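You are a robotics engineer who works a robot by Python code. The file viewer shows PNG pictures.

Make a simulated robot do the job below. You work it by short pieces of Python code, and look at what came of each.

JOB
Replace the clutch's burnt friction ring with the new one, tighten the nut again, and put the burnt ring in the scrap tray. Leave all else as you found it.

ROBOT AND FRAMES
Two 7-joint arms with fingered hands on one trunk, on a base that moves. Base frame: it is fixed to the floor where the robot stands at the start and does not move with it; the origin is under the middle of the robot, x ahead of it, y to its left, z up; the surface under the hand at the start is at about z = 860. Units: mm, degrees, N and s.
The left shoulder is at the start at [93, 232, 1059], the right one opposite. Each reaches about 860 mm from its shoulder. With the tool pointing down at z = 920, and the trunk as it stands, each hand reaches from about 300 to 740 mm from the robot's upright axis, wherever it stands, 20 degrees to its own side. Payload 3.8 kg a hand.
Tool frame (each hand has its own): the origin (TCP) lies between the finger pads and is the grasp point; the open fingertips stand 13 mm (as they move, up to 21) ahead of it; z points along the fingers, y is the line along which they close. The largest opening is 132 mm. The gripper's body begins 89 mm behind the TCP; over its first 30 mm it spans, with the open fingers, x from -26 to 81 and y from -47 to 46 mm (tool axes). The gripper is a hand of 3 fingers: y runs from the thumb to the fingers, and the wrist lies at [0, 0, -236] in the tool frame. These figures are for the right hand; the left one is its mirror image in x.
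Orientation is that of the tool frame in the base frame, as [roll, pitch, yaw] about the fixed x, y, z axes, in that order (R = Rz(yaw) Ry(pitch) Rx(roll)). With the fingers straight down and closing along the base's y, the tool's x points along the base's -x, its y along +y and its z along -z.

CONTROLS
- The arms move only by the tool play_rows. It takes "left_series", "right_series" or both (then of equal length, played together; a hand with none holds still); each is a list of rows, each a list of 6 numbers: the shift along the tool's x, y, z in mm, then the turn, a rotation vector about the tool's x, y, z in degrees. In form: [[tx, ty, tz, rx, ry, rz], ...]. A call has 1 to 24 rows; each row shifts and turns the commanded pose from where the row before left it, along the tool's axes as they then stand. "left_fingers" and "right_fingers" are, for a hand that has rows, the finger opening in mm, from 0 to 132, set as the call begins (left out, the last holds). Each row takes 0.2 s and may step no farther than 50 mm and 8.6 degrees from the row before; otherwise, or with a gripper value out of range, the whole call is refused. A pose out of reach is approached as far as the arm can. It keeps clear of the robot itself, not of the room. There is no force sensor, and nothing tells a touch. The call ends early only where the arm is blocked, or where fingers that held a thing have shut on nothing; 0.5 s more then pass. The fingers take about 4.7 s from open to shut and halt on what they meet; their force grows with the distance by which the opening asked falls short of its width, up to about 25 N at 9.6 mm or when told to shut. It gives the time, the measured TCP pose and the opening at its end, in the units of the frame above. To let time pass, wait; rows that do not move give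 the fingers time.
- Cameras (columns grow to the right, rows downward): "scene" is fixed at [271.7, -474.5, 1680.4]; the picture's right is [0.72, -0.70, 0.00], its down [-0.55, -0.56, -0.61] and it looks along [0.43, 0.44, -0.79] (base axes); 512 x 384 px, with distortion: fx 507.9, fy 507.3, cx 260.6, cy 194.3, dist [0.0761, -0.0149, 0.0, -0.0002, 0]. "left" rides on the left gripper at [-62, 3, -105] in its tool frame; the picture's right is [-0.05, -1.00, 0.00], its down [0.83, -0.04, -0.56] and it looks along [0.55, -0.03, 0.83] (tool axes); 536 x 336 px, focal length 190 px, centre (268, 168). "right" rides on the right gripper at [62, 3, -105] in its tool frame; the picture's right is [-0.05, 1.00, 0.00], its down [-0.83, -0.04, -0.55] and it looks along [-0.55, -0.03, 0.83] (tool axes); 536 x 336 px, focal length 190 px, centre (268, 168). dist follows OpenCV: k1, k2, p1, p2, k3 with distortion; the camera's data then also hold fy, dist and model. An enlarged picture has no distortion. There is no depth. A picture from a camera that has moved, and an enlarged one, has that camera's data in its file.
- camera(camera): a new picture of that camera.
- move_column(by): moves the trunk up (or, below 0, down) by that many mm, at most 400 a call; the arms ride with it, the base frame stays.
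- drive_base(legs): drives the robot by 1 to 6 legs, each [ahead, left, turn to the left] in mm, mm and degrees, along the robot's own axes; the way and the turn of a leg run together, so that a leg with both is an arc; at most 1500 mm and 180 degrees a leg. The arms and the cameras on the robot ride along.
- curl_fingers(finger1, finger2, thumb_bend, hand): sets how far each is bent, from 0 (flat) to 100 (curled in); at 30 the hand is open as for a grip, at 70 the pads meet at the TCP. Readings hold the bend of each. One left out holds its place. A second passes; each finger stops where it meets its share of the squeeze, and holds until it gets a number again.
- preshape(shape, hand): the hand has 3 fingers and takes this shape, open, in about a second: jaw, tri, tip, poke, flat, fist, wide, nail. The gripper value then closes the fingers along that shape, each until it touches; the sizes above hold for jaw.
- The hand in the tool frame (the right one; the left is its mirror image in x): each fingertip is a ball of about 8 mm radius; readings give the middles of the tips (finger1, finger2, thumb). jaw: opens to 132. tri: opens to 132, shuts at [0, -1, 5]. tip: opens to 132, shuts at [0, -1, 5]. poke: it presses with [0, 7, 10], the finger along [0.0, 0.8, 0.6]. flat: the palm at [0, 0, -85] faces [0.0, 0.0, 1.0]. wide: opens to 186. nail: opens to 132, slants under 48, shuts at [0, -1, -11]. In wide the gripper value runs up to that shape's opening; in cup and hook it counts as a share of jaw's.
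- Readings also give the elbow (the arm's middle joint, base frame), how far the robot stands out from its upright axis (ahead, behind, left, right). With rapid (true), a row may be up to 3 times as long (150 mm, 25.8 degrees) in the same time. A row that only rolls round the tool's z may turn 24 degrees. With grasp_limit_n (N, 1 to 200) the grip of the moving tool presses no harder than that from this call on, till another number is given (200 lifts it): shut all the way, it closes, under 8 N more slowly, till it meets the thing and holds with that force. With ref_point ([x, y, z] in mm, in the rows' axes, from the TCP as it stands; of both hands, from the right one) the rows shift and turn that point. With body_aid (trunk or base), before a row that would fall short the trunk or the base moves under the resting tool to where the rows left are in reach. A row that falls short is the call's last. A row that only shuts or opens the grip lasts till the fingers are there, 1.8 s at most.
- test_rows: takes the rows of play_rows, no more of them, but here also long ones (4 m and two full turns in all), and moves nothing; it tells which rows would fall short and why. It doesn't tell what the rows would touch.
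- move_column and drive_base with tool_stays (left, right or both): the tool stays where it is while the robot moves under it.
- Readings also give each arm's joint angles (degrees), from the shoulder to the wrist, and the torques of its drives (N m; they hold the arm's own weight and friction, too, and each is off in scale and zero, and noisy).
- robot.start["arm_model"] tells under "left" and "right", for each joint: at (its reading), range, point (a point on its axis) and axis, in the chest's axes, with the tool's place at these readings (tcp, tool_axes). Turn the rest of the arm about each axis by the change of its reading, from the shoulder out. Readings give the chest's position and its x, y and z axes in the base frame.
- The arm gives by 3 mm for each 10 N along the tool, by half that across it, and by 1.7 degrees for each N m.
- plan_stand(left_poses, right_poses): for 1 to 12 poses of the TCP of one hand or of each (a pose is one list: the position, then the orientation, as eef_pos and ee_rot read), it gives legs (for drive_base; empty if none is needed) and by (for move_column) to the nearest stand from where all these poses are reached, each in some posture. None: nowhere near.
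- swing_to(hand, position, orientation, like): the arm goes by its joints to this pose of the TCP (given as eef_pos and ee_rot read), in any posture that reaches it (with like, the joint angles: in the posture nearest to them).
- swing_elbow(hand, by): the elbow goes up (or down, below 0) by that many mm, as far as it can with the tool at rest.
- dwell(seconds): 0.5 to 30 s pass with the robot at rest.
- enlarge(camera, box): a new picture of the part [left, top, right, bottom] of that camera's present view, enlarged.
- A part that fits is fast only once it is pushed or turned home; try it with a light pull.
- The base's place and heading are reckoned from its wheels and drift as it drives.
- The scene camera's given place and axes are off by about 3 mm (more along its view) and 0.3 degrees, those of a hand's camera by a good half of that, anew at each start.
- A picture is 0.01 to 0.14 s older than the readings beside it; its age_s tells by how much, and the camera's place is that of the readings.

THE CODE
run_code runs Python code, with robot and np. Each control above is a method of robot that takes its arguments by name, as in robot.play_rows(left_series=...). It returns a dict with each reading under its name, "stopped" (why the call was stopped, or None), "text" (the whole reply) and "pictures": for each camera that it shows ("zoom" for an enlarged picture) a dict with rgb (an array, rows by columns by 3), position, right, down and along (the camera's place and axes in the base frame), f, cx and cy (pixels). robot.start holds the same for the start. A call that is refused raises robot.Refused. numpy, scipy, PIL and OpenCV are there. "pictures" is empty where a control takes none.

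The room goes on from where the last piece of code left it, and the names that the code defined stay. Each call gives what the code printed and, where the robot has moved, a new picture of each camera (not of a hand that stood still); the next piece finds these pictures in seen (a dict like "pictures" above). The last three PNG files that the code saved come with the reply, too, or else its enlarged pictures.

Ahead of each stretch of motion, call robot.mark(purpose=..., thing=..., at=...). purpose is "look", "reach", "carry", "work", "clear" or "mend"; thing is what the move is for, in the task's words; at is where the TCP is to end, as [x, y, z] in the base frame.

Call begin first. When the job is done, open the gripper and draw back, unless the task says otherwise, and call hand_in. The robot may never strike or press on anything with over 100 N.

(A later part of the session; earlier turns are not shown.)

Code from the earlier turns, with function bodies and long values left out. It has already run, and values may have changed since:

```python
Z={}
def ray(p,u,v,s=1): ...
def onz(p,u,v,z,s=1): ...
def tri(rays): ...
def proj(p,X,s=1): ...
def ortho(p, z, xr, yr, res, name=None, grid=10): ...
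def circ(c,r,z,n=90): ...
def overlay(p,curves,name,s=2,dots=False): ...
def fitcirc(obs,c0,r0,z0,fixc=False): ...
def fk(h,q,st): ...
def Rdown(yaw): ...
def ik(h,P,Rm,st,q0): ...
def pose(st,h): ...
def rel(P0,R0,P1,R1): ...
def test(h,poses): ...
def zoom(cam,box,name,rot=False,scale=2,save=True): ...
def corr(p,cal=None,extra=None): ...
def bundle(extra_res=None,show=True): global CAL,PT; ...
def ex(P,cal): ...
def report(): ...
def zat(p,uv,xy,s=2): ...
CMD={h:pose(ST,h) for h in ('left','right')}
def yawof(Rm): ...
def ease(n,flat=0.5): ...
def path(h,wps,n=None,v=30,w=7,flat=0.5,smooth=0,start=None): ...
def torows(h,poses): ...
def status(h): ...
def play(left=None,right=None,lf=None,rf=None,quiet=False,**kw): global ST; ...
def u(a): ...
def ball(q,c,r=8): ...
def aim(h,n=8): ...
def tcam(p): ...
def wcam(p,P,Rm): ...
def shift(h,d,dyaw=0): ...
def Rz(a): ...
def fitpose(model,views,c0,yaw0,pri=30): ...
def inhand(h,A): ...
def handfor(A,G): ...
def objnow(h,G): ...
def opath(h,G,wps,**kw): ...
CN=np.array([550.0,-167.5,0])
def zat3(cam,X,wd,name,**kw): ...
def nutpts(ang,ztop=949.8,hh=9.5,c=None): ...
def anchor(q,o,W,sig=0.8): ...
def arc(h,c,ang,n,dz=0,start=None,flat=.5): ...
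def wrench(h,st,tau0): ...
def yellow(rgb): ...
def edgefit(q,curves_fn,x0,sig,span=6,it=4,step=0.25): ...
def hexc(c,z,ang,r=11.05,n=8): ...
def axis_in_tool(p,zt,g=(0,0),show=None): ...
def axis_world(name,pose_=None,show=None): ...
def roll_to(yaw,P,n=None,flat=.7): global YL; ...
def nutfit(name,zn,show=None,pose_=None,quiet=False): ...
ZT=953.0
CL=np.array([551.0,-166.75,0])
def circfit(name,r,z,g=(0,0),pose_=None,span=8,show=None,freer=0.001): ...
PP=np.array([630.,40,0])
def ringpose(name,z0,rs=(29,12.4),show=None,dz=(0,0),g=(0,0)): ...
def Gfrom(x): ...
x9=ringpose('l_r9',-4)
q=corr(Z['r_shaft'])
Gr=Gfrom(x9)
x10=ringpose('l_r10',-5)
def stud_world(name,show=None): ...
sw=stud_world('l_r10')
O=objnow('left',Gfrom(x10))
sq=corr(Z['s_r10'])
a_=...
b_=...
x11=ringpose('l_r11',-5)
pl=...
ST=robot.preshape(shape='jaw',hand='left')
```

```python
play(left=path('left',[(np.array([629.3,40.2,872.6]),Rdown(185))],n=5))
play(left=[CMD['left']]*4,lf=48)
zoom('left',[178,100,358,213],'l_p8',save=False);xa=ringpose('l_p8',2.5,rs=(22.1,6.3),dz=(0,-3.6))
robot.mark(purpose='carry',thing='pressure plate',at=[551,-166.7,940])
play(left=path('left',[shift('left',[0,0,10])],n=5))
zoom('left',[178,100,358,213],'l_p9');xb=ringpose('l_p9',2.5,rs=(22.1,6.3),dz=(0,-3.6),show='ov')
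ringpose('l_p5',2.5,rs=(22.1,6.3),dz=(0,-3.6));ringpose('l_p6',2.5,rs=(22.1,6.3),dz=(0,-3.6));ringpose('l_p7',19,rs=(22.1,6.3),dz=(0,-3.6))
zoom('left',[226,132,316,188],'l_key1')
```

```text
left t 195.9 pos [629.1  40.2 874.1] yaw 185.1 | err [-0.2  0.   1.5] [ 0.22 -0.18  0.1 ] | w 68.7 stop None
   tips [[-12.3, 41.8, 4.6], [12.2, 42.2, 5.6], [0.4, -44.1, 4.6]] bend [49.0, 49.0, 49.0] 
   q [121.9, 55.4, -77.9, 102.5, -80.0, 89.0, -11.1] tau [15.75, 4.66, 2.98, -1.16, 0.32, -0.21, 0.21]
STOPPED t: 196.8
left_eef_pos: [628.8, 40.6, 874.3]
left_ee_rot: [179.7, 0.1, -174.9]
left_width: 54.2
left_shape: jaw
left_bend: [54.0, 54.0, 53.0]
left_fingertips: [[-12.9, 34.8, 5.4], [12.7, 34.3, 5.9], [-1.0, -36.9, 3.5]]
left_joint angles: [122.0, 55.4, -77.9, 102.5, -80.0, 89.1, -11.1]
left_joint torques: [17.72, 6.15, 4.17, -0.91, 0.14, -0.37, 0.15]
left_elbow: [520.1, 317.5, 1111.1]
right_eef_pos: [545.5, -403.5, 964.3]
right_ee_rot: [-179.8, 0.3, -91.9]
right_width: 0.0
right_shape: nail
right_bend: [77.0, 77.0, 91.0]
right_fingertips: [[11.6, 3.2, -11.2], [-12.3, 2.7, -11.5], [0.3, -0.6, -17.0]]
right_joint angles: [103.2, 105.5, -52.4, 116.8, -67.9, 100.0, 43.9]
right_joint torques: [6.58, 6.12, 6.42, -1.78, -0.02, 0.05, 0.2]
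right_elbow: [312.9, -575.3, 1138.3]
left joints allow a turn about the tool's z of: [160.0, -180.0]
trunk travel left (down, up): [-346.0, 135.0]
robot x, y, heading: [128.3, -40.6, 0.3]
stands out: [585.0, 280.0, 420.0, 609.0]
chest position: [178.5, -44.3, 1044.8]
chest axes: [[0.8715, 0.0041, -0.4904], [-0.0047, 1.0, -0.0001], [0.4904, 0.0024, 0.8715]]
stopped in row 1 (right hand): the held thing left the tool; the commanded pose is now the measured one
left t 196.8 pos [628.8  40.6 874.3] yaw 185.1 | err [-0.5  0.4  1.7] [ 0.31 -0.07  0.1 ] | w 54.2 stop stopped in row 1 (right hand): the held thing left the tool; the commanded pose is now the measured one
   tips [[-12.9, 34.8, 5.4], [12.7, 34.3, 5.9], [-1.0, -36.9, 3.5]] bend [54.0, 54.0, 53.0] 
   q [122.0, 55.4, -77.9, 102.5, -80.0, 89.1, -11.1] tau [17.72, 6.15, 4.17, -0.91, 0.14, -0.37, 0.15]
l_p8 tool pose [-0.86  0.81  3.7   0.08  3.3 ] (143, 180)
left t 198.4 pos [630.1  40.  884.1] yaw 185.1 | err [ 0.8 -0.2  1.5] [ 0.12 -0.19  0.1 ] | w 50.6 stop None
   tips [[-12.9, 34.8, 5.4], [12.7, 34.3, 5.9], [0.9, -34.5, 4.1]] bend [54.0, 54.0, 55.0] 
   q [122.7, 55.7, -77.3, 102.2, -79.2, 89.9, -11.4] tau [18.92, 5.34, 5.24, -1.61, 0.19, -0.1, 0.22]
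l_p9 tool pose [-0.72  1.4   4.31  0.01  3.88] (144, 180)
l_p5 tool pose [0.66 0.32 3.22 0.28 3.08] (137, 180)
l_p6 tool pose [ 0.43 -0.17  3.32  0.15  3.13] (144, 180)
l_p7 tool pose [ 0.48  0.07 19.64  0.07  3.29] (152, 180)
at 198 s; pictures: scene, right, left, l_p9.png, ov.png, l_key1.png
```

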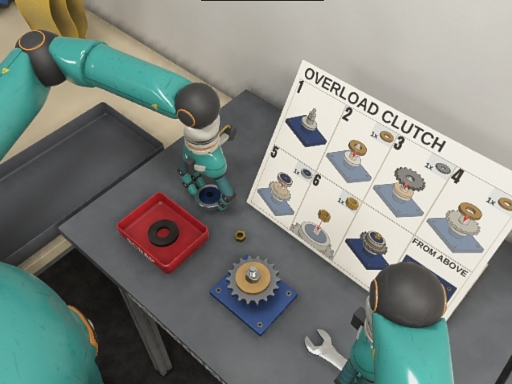

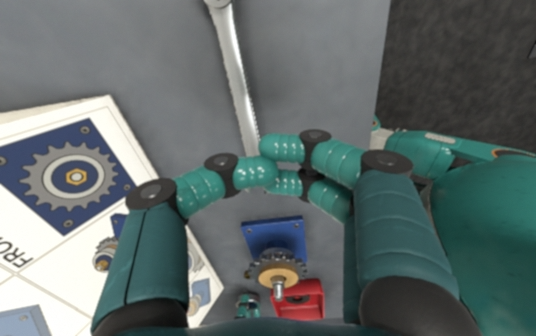

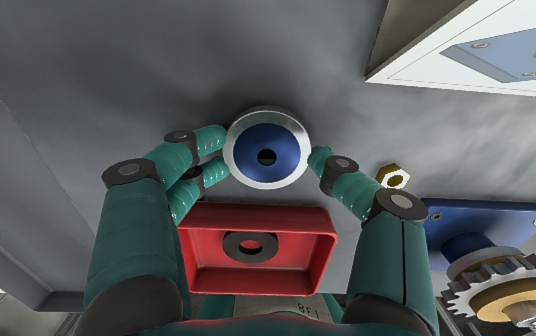

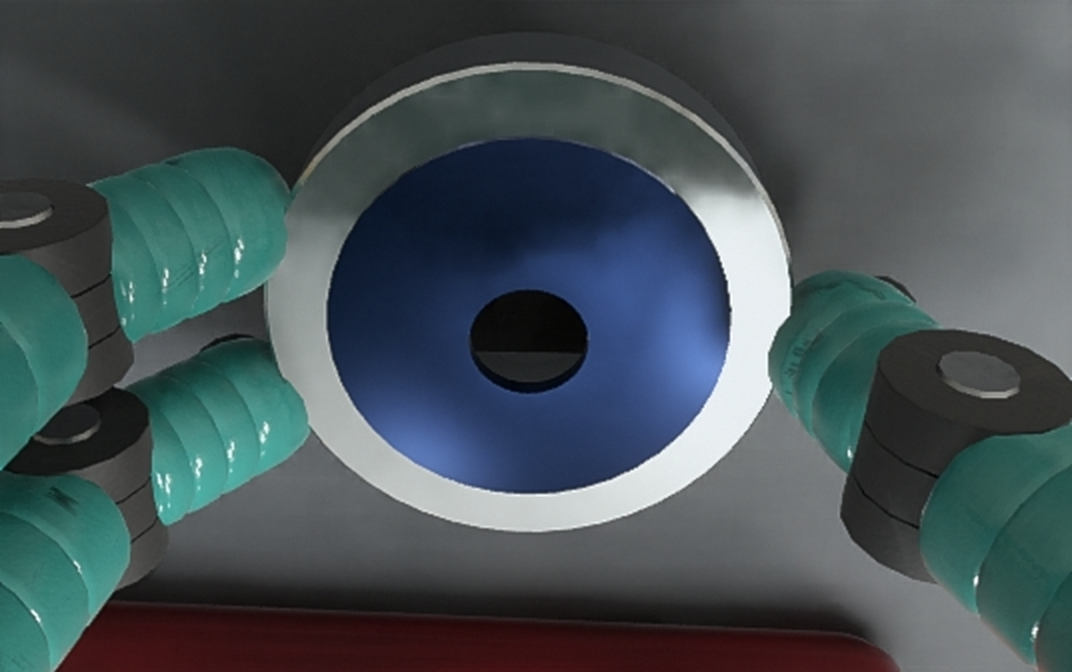

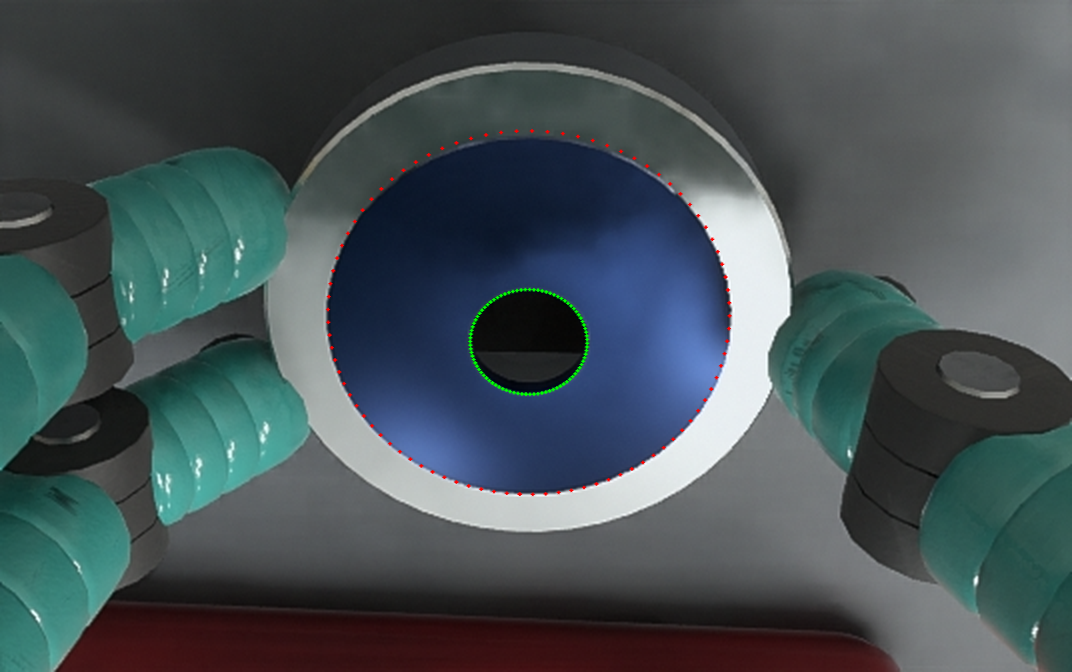

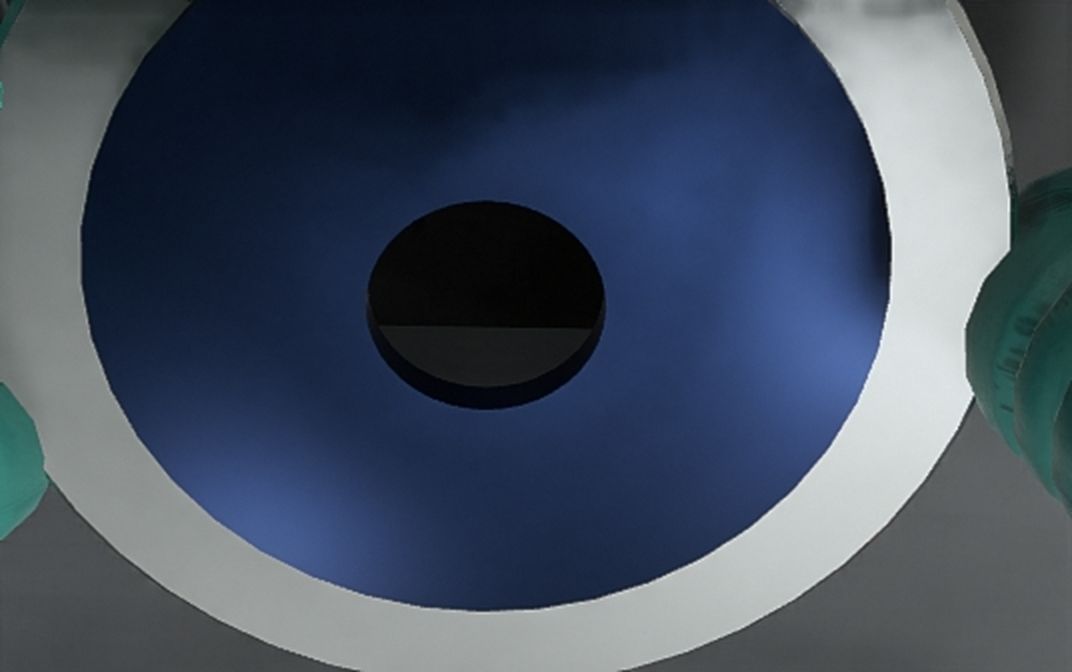

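```python
zoom('scene',[286,320,372,384],'s_fall');zoom('right',[130,0,350,170],'r_fall')
def lineang(name,a,b,z,q=None):
    q=q or tcam(Z[name]);A=onz(q,*a,z,2);B=onz(q,*b,z,2);m=(A+B)/2;L=np.linalg.norm(B-A)/2;a0=np.degrees(np.arctan2(*(B-A)[1::-1]))
    r=edgefit(q,lambda x:[m+x[0]*u(a0+90)+np.linspace(-L,L,40)[:,None]*u(x[1])],[0,a0],[5,20],span=2);return r
print('key',lineang('l_key1',(390,326),(580,328),14.5),lineang('l_p5',(490,363),(588,365),13.5))
print('flat',lineang('l_b1',(475,290),(615,296),-3.3),lineang('l_b7',(468,277),(610,282),-13),lineang('l_b4',(478,280),(615,286),-2))
for n in ('l_p5','l_p6','l_p7','l_p9'):
    q=tcam(Z[n]);z0=dict(l_p5=2,l_p6=2,l_p7=19,l_p9=3)[n]
    c=edgefit(q,lambda x:[circ(x[:2],22.1,x[2])],[0,0.5,z0],[5,5,5],span=8)
    h_=edgefit(q,lambda x:[circ(c[0][:2],x[0],c[0][2]-x[1])],[6.3,3.6],[1,3],span=4);print(n,c,h_)
```

```text
key (array([ -0.03, -92.01]), 38, 40) (array([  0.11, -92.01]), 7, 40)
flat (array([  0.04, -90.35]), 36, 40) (array([  0.1 , -89.45]), 40, 40) (array([  0.34, -89.6 ]), 36, 40)
l_p5 (array([0.7 , 0.31, 2.2 ]), 84, 90) (array([6.42, 2.1 ]), 90, 90)
l_p6 (array([ 0.55, -0.2 ,  2.41]), 84, 90) (array([6.42, 2.09]), 90, 90)
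l_p7 (array([ 0.47,  0.07, 18.57]), 85, 90) (array([6.42, 2.11]), 90, 90)
l_p9 (array([-0.83,  1.4 ,  2.96]), 87, 90) (array([6.44, 1.95]), 90, 90)
at 198 s; pictures: s_fall.png, r_fall.png
```

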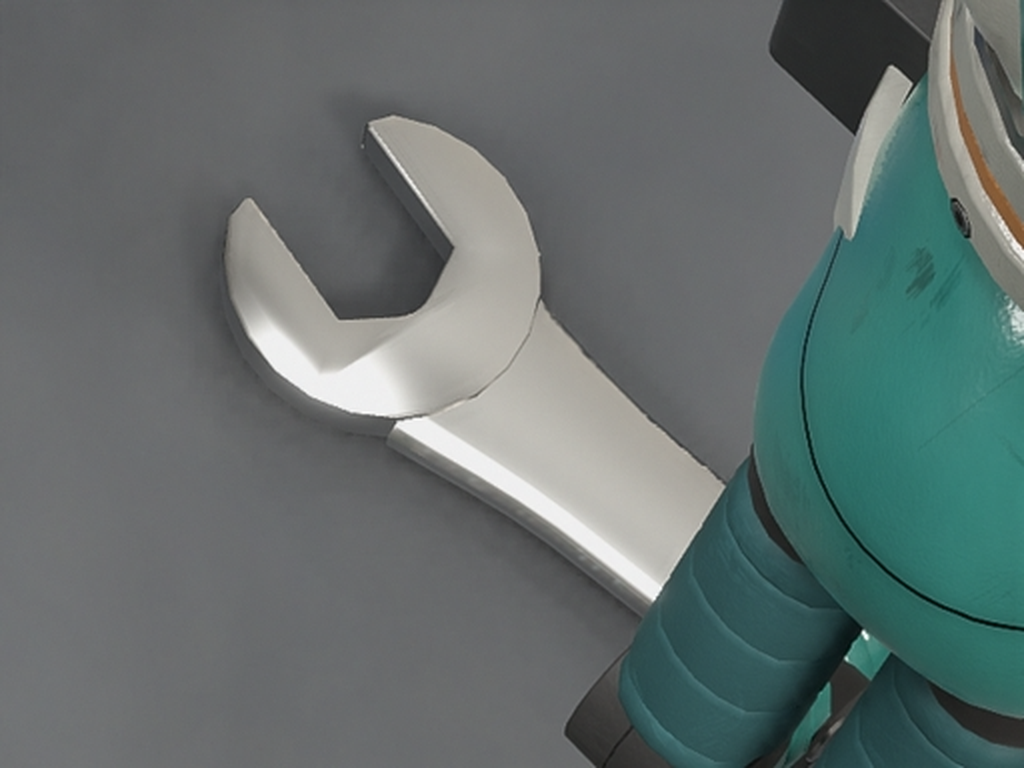

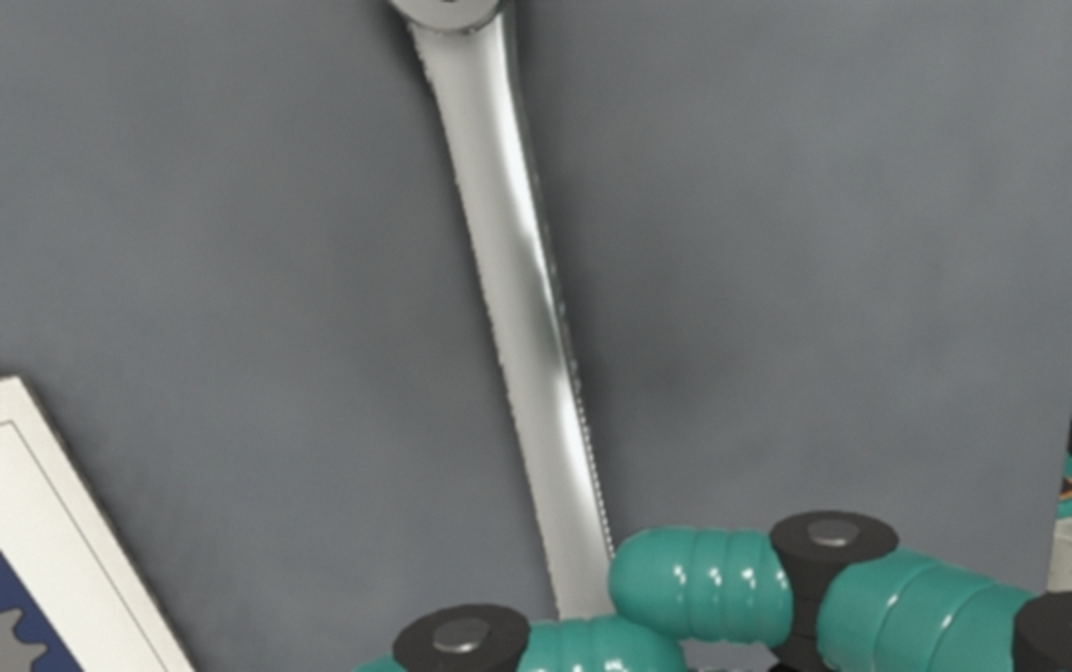

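```python
CMD['right']=pose(ST,'right')
print(aim('left',4).mean(0)-CMD['left'][0])
Gp=(np.array([-0.83,1.4,2.8]),np.eye(3));O=objnow('left',Gp);C2=np.array([550.6,-166.4,0])
pl=opath('left',Gp,[(O[0]+[-3,-8,25],Rdown(185)),(C2+[26,66,977],Rdown(183.3)),(C2+[0,0,975],Rdown(183.3)),(C2+[0,0,968],Rdown(183.3))],n=15,smooth=.3,flat=.55)
play(left=pl)
def platefit(name,z0=3):
    q=tcam(Z[name]);c=max((edgefit(q,lambda x:[circ(x[:2],22.1,x[2]),circ(x[:2],6.42,x[2]-2.05,40)],[-.8+dx,1.2+dy,z0],[5,5,5],span=8) for dx,dy in [(0,0),(1,0),(-1,0),(0,-1)]),key=lambda r:r[1]);print(name,c);return c[0]
zoom('left',[178,100,358,213],'l_p10');xp=platefit('l_p10');zat3('scene',CN+[0,0,950],86,'s_p10');zat3('right',CN+[0,0,945],100,'r_p10')
def scene_need(name,zt):
    sq=corr(Z[name])
    b_=max((edgefit(sq,lambda x:[circ(x,22.15,zt-.7),circ(x,6.45,zt+1.4,40)],CN[:2]+[dx,dy],[4,4]) for dx in (-1.5,0,1.5) for dy in (-1.5,0,1.5)),key=lambda r:r[1]);print('scene',b_,'need',np.array([550.53,-167.12])-b_[0])
scene_need('s_p10',CMD['left'][0][2]-xp[2]+.15)
```

```text
[0.35 0.08 1.95]
left t 201.7 pos [ 548.8 -169.1  971. ] yaw 183.5 | err [-1.05 -1.25  0.2 ] [ 0.31 -0.18  0.2 ] | w 50.7 stop None
   tips [[-12.9, 34.8, 5.4], [12.7, 34.3, 5.9], [0.9, -34.5, 4.1]] bend [54.0, 54.0, 55.0] 
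   q [139.2, 23.8, -73.7, 82.1, -70.9, 95.6, 3.5] tau [18.12, 7.78, 4.8, -2.28, 0.05, -0.17, 0.18]
l_p10 (array([-0.88,  1.48,  2.8 ]), 126, 130)
scene (array([ 550.46, -167.23]), 116, 130) need [0.07 0.11]
at 202 s; pictures: scene, left, l_p10.png, s_p10.png, r_p10.png
```

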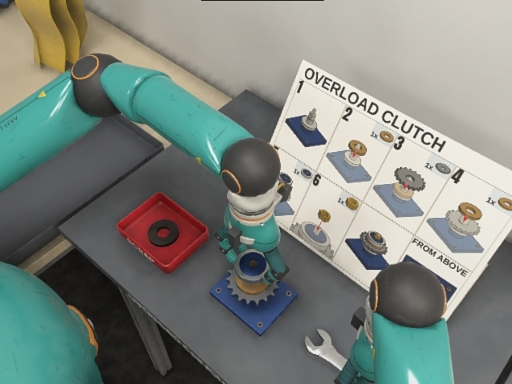

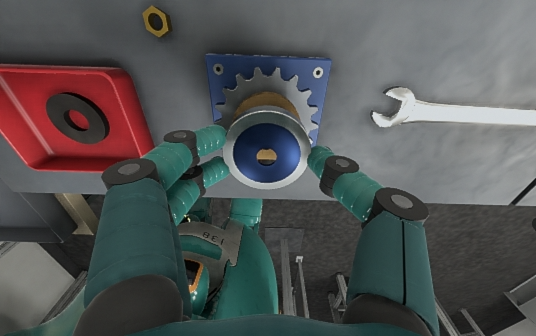

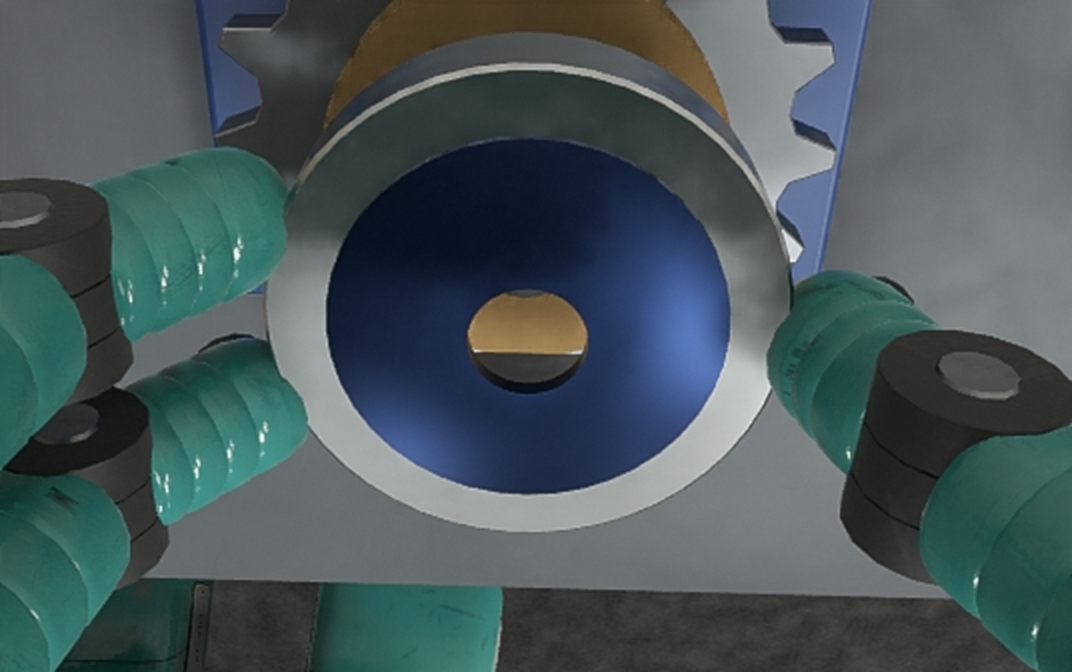

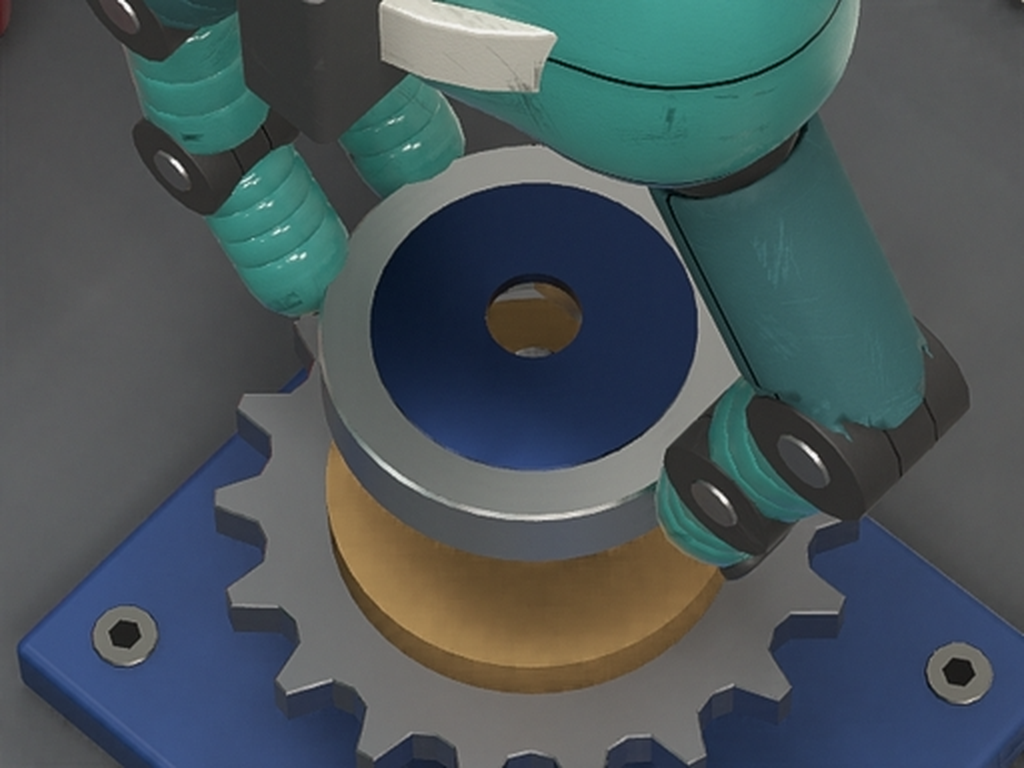

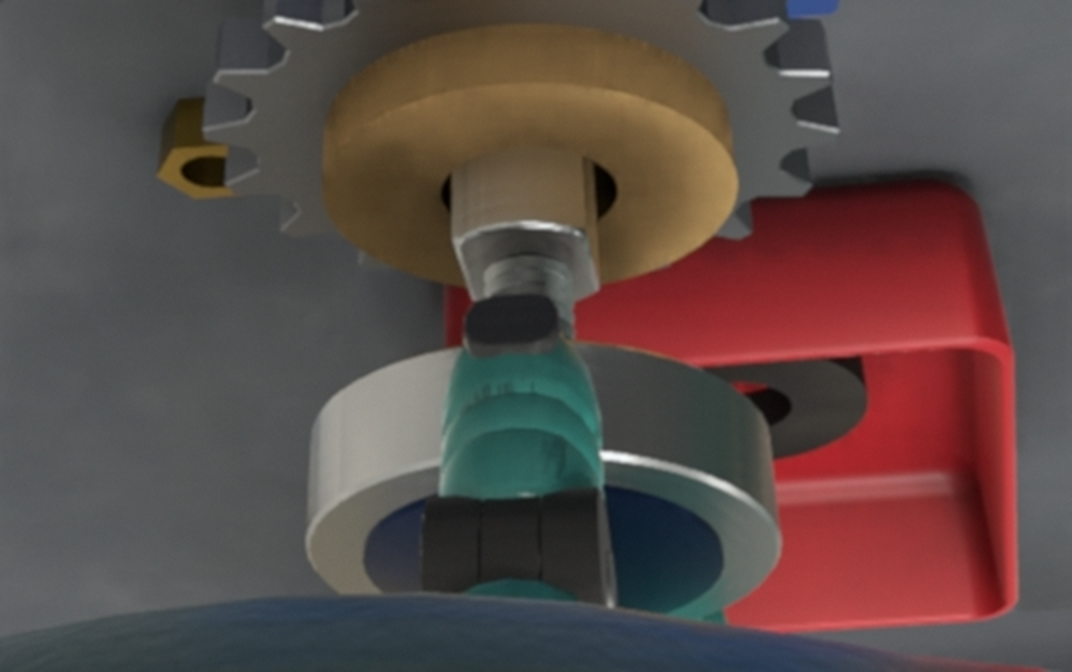

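```python
CMD['left']=(CMD['left'][0]+[0,0,1.7],CMD['left'][1])
play(left=path('left',[shift('left',[0.5,0.6,-14.5])],n=4))
zoom('left',[178,100,358,213],'l_p11');xp=platefit('l_p11');zat3('scene',CN+[0,0,950],86,'s_p11')
scene_need('s_p11',CMD['left'][0][2]-xp[2]+.15)
sw=stud_world('l_p11',show='ov');O=objnow('left',(xp,np.eye(3)));print('plate',O[0],'need',sw-O[0][:2])
```

```text
left t 202.8 pos [ 549.9 -168.9  956.7] yaw 183.5 | err [-0.45 -1.65 -1.3 ] [ 0.31 -0.18  0.2 ] | w 50.7 stop None
   tips [[-12.9, 34.8, 5.4], [12.7, 34.3, 5.9], [0.9, -34.5, 4.1]] bend [54.0, 54.0, 55.0] 
   q [137.8, 23.9, -74.4, 83.4, -72.0, 94.4, 4.0] tau [18.13, 8.46, 4.38, -1.79, 0.04, -0.21, 0.22]
l_p11 (array([-0.86,  1.49,  2.81]), 120, 130)
scene (array([ 550.8 , -166.47]), 122, 130) need [-0.27 -0.65]
stud (array([ 550.2 , -166.83]), 32, 40)
plate [ 551.12 -165.71  955.19] need [-0.92 -1.12]
at 203 s; pictures: scene, left, l_p11.png, s_p11.png, ov.png
```

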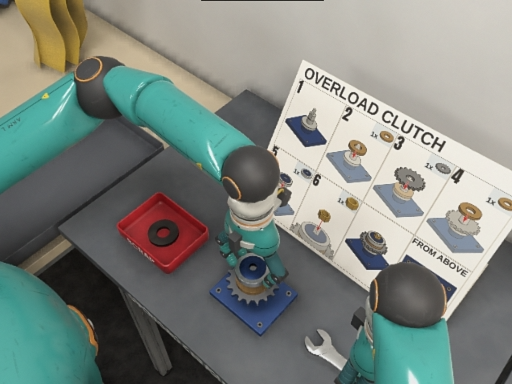

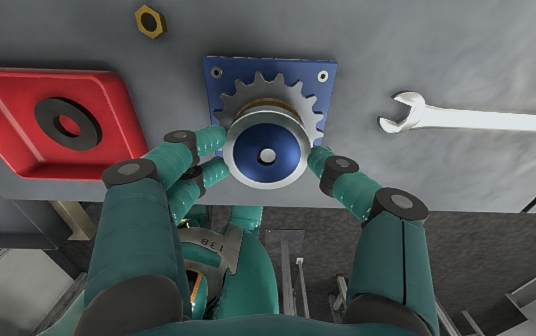

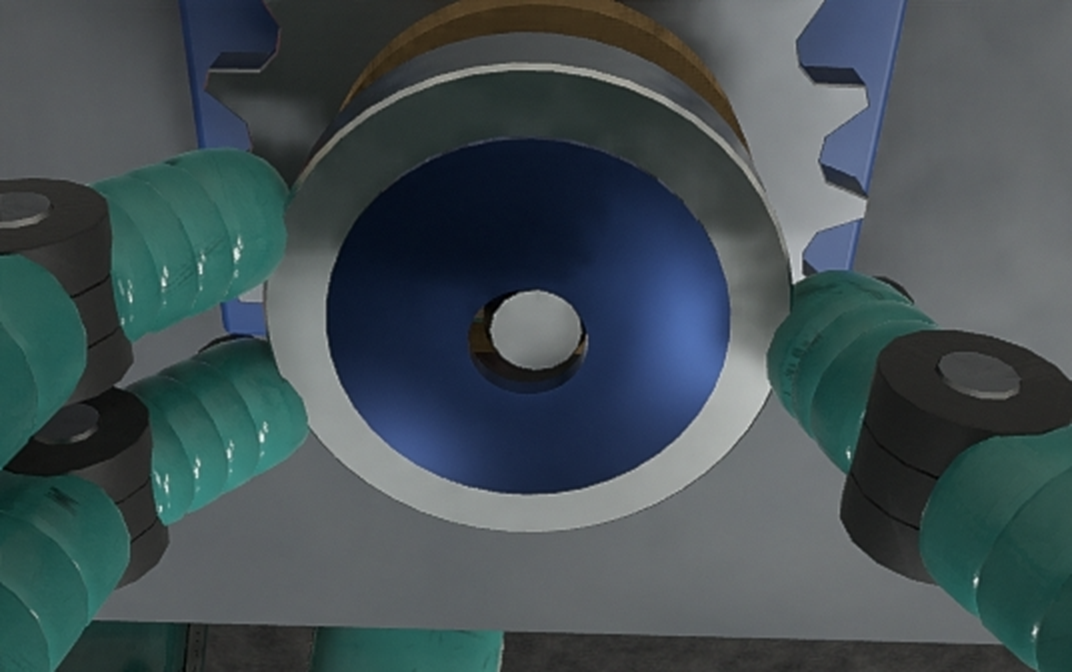

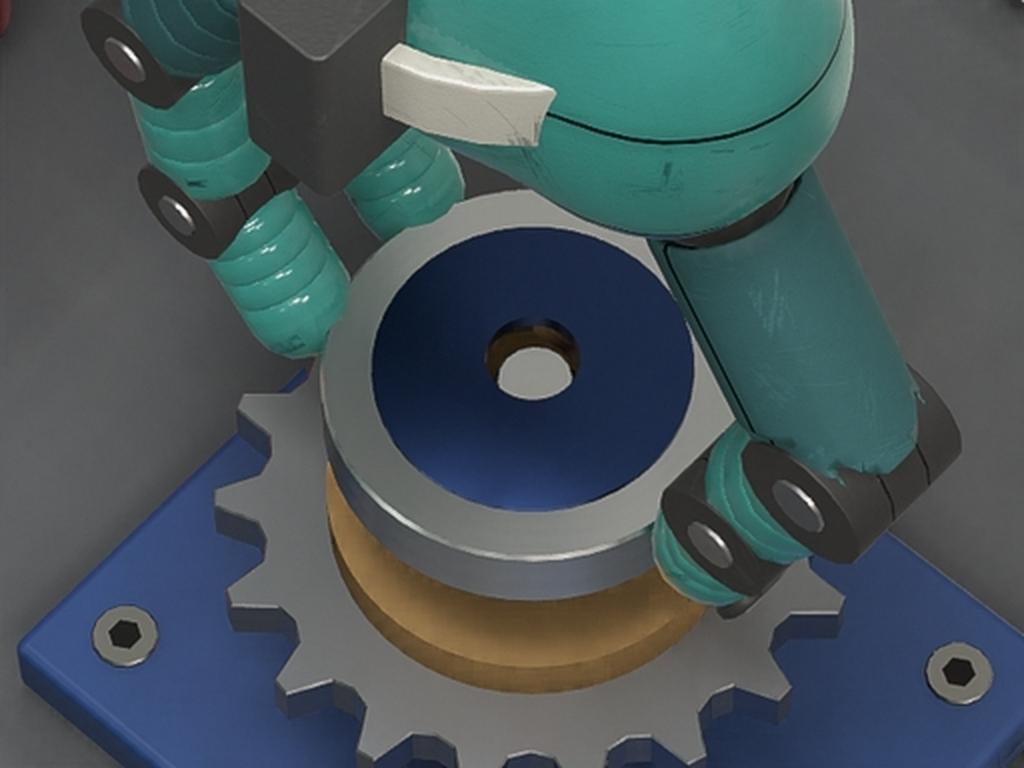

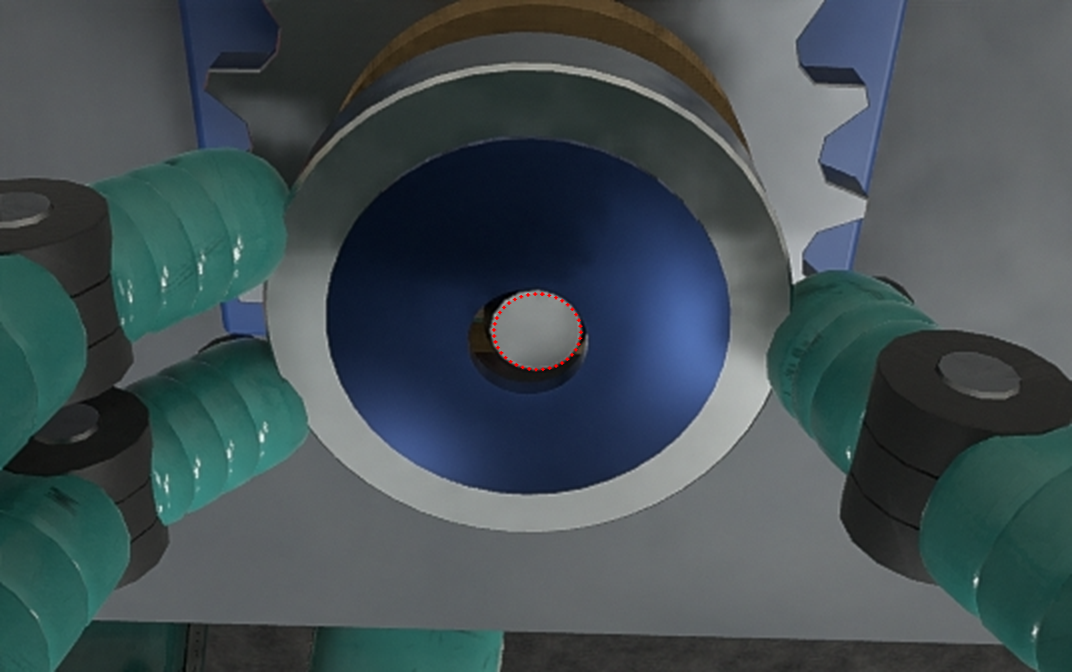

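```python
CMD['left']=(CMD['left'][0]+[0,0,-0.6],CMD['left'][1])
play(left=path('left',[shift('left',[-0.45,-0.95,-1.2]),shift('left',[-0.45,-0.95,-10.5])],n=7))
zoom('left',[178,100,358,213],'l_p12');xq=platefit('l_p12');sw=stud_world('l_p12');O=objnow('left',(xq,np.eye(3)));print('plate',O[0],'need',sw-O[0][:2])
if np.abs(xq-xp).max()<0.8 and abs((sw-O[0][:2])[0])<1.0:
    play(left=path('left',[shift('left',[0,0,-7.2])],n=4))
    zoom('left',[178,100,358,213],'l_p13');xq=platefit('l_p13');sw=stud_world('l_p13');O=objnow('left',(xq,np.eye(3)));print('plate',O[0],'need',sw-O[0][:2])
zat3('right',CN+[0,0,935],100,'r_p13')
```

```text
left t 204.5 pos [ 549.7 -167.7  946.8] yaw 183.5 | err [-0.2  0.5 -0.1] [ 0.31 -0.18  0.2 ] | w 50.7 stop None
   tips [[-12.9, 34.8, 5.4], [12.7, 34.3, 5.9], [0.9, -34.5, 4.1]] bend [54.0, 54.0, 55.0] 
   q [137.0, 23.7, -74.9, 84.1, -72.7, 93.4, 4.4] tau [19.16, 7.46, 4.86, -2.2, 0.13, -0.07, 0.14]
l_p12 (array([-0.84,  1.49,  2.8 ]), 102, 130)
stud (array([ 550.68, -166.54]), 29, 40)
plate [ 550.65 -166.66  944.1 ] need [0.03 0.13]
left t 205.5 pos [ 550.7 -168.8  941. ] yaw 183.5 | err [ 0.8 -0.6  1.3] [ 0.31 -0.18  0.2 ] | w 50.7 stop None
   tips [[-12.9, 34.8, 5.4], [12.7, 34.3, 5.9], [0.9, -34.5, 4.1]] bend [54.0, 54.0, 55.0] 
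   q [136.4, 23.6, -75.3, 84.5, -73.3, 92.9, 4.6] tau [17.3, 7.37, 3.75, -1.71, -0.02, -0.16, 0.21]
l_p13 (array([-0.64,  1.49,  2.72]), 91, 130)
stud (array([ 551.41, -166.38]), 37, 40)
plate [ 550.46 -166.67  936.98] need [0.95 0.3 ]
at 206 s; pictures: scene, left, l_p12.png, l_p13.png, r_p13.png
```

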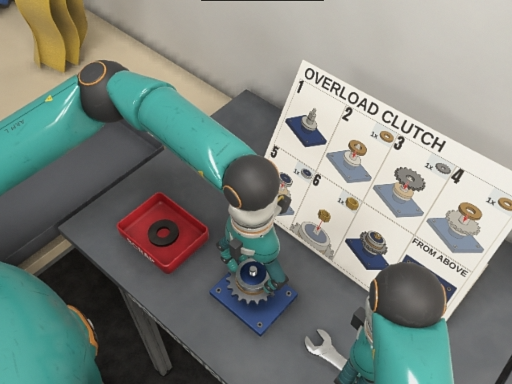

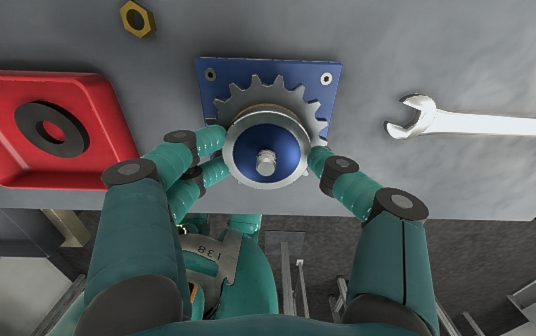

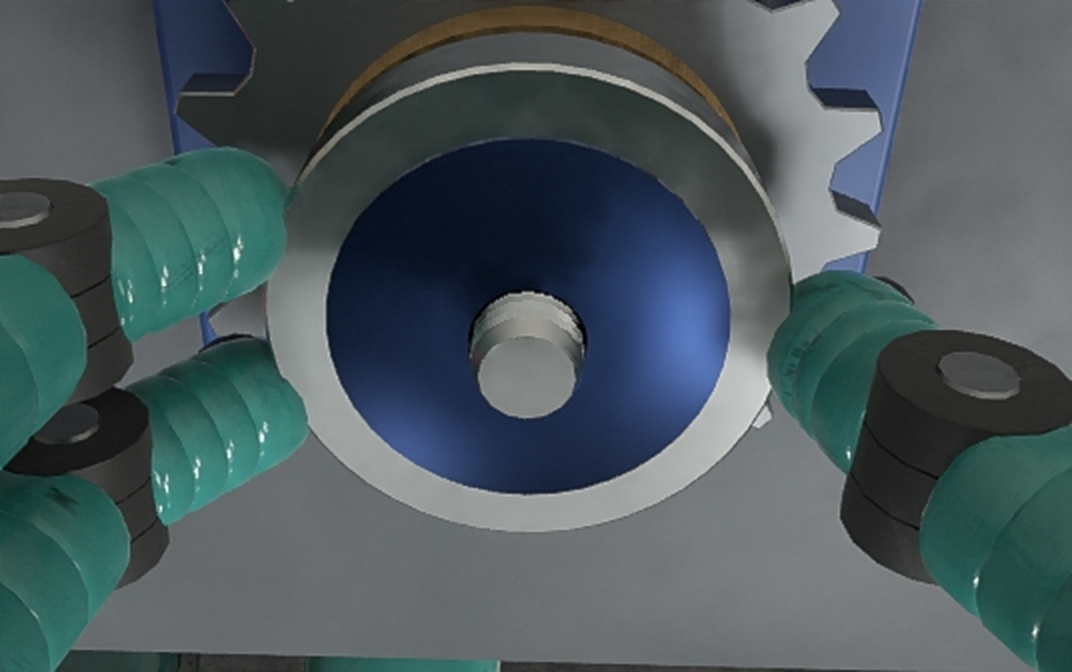

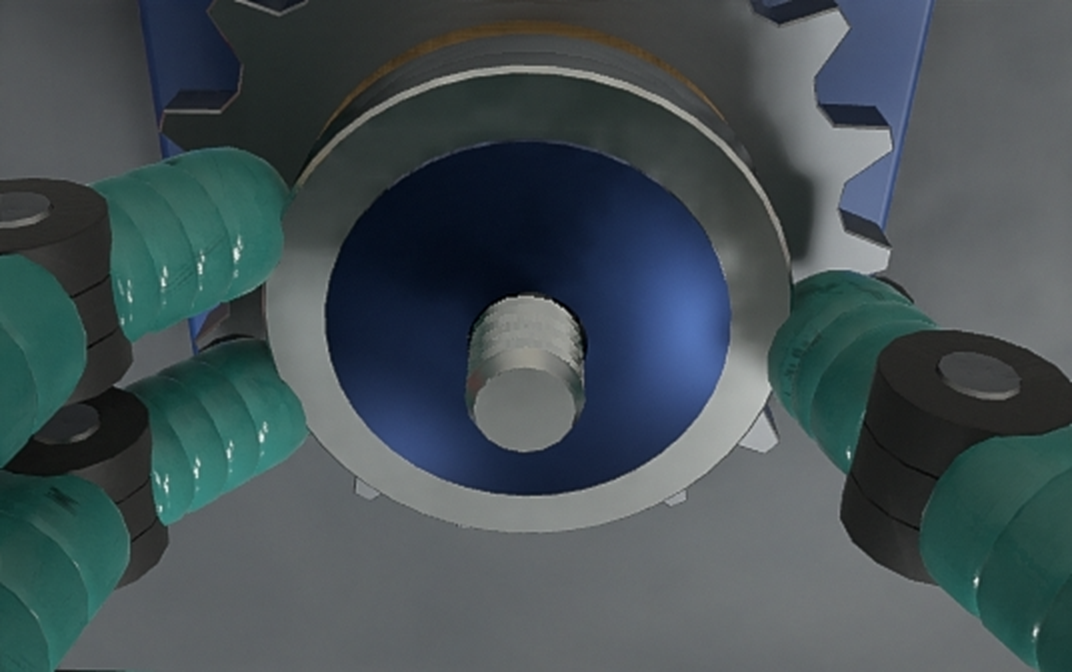

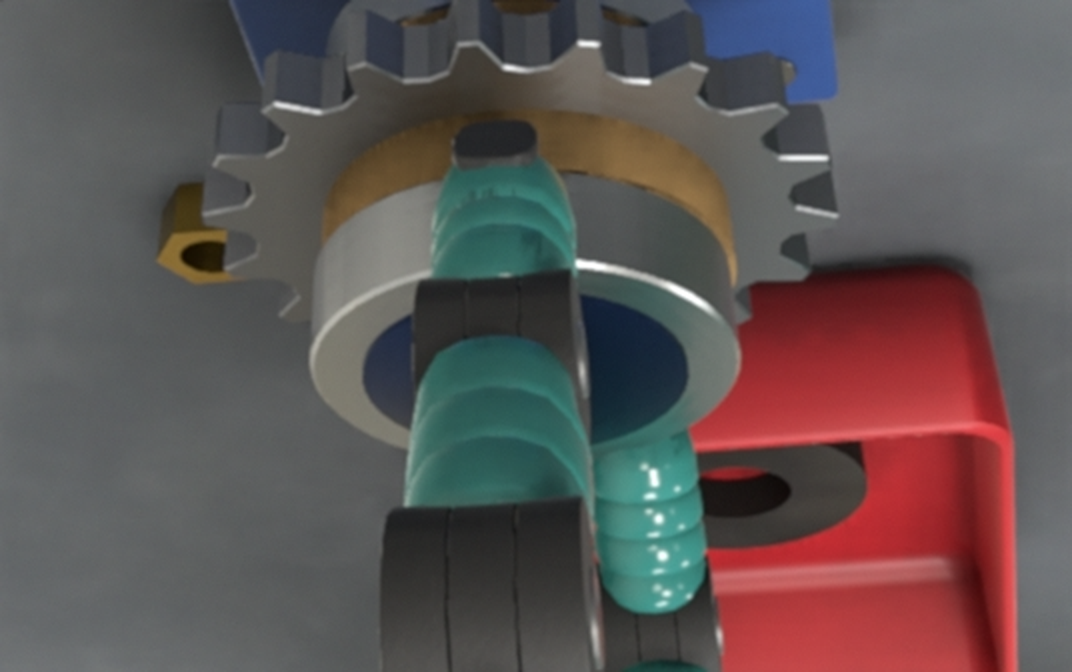

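```python
robot.mark(purpose='clear',thing='pressure plate',at=[550,-168,975])
play(left=[CMD['left']]+path('left',[shift('left',[0,0,24])],n=3),lf=63,quiet=True)
robot.mark(purpose='reach',thing='nut',at=[615,-61.3,874])
NP=np.array([615.,-61.3,0])
play(left=path('left',[shift('left',[0,0,16]),(NP+[-10,-16,972],Rdown(184)),(NP+[0,0,935],Rdown(184)),(NP+[0,0,890],Rdown(184))],n=12,smooth=.4,flat=.55),lf=27)
def hexfit(name,zt,g=(0,0),show=None,freez=0.01):
    q=tcam(Z[name]);f2=lambda x:hexc(x[:2],x[3],x[2],r=11.05)+[circ(x[:2],6.1,x[3],30)]
    b=max((edgefit(q,f2,[g[0]+dx,g[1]+dy,a,zt],[3,3,30,freez],span=6) for a in range(-20,40,10) for dx,dy in [(0,0),(1,0),(-1,0),(0,1),(0,-1)]),key=lambda r:r[1])
    x=b[0];x[2]=(x[2]+30)%60-30;P,Rm=CMD['left'];w=P+Rm@[x[0],x[1],x[3]];print(name,'nut tool',x,'world',w,'corner',round((yawof(Rm)-x[2])%60,1),b[1:])
    if show: overlay(q,[np.vstack(f2(x))],show,dots=True)
    return x,w
zoom('left',[198,95,338,183],'l_m1');xn,wn=hexfit('l_m1',890-868.3);zat3('right',CN+[0,0,935],100,'r_p14')
```

```text
left t 210.1 pos [614.9 -61.8 889.2] yaw 184.0 | err [-0.1 -0.5 -0.8] [ 0.21 -0.19  0.  ] | w 26.2 stop None
   tips [[-11.8, 20.2, 4.8], [12.0, 22.3, 5.2], [0.0, -23.3, 4.3]] bend [62.0, 62.0, 62.0] 
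   q [127.1, 39.6, -77.8, 93.1, -78.6, 90.2, -4.8] tau [18.47, 5.57, 4.49, -1.17, 0.13, -0.12, 0.16]
l_m1 nut tool [ 0.2  -0.49 -0.28 21.7 ] world [614.83 -61.8  868.3 ] corner 4.3 (59, 78)
at 210 s; pictures: scene, left, l_m1.png, r_p14.png
```

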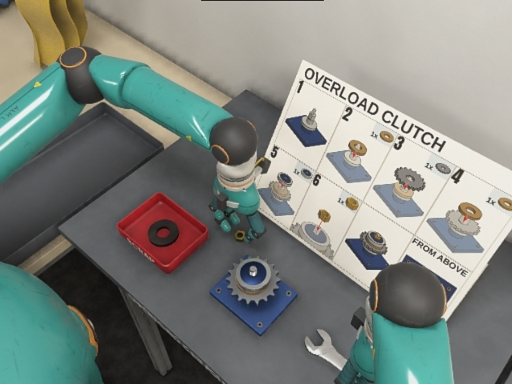

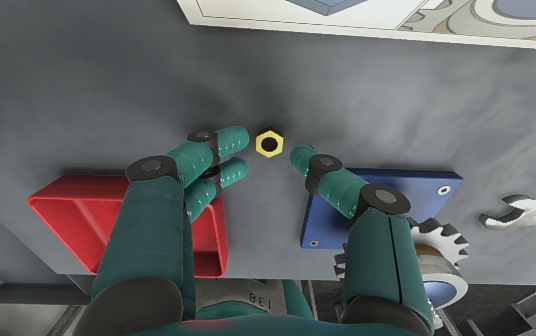

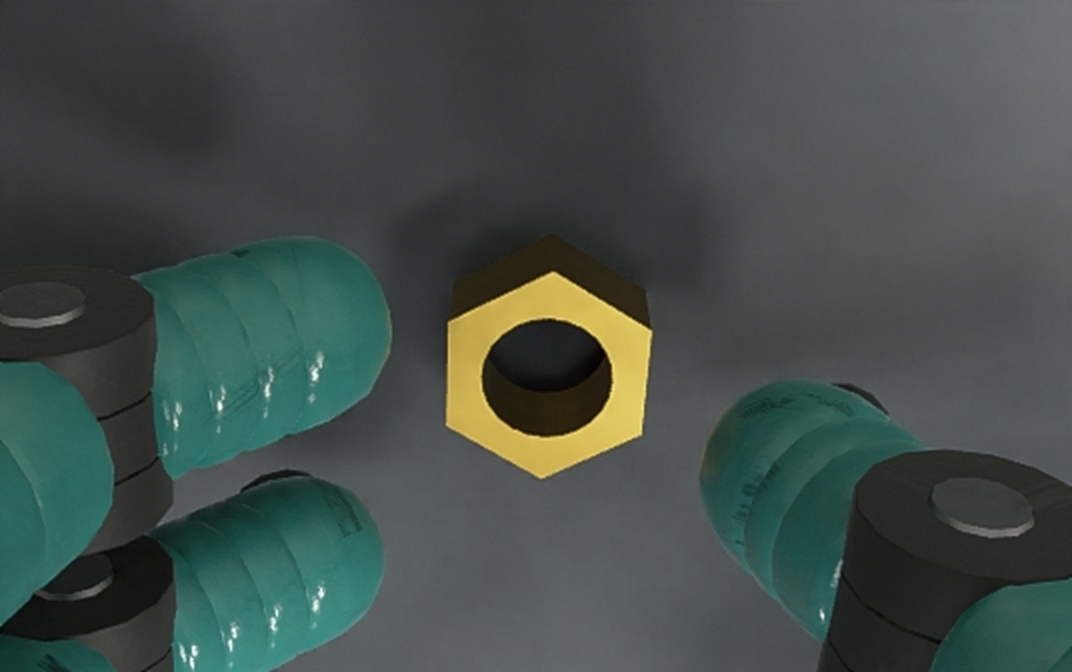

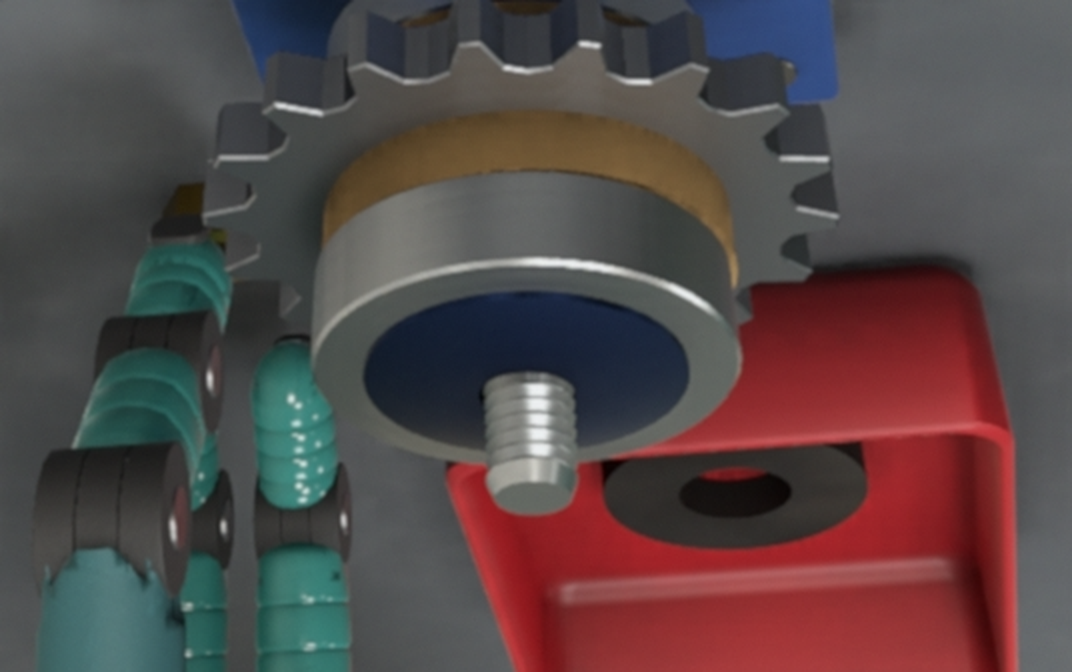

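```python
play(left=path('left',[(np.array([614.9,-61.9,873.0]),Rdown(184.3))],n=5))
play(left=[CMD['left']]*6,lf=0,grasp_limit_n=5)
zoom('left',[198,105,338,193],'l_m2');hexfit('l_m2',5.7,freez=3)
robot.mark(purpose='carry',thing='nut',at=[551,-166.7,960])
if not ST['stopped']:
    play(left=path('left',[shift('left',[0,0,8])],n=4))
    zoom('left',[198,105,338,193],'l_m3');xn,wn=hexfit('l_m3',5.7,freez=3);zat3('scene',NP+[0,0,870],86,'s_m3')
```

```text
left t 211.5 pos [614.4 -63.2 874.6] yaw 184.5 | err [-0.5 -1.3  1.6] [ 0.21 -0.18  0.2 ] | w 26.2 stop None
   tips [[-11.8, 20.2, 4.8], [12.0, 22.3, 5.2], [0.0, -23.3, 4.3]] bend [62.0, 62.0, 62.0] 
   q [125.8, 39.1, -78.6, 93.4, -79.9, 89.0, -4.1] tau [15.76, 5.68, 3.62, -0.92, 0.07, -0.38, 0.18]
left t 213.9 pos [614.3 -63.4 874.3] yaw 184.5 | err [-0.6 -1.5  1.3] [ 0.21 -0.18  0.2 ] | w 11.9 stop None
   tips [[-12.4, 13.2, 4.9], [11.7, 13.7, 5.2], [0.6, -15.1, 3.5]] bend [67.0, 67.0, 66.0] 
   q [125.8, 39.1, -78.6, 93.5, -80.0, 88.9, -4.0] tau [16.65, 5.64, 3.26, -0.83, 0.11, -0.06, 0.23]
l_m2 nut tool [-0.68  1.14 -0.33  3.76] world [615.49 -60.71 869.24] corner 4.6 (60, 78)
left t 215.2 pos [614.8 -63.6 880.8] yaw 184.5 | err [-0.1 -1.7 -0.2] [ 0.21 -0.18  0.2 ] | w 12.0 stop None
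   tips [[-12.4, 13.2, 4.9], [11.7, 13.7, 5.2], [0.6, -15.1, 3.5]] bend [67.0, 67.0, 66.0] 
   q [126.3, 39.3, -78.2, 93.3, -79.4, 89.6, -4.1] tau [18.96, 5.84, 4.83, -1.22, 0.19, -0.01, 0.23]
l_m3 nut tool [-1.19  1.3  -1.07  2.89] world [615.99 -60.51 878.11] corner 5.4 (59, 78)
at 215 s; pictures: scene, left, l_m2.png, l_m3.png, s_m3.png
```

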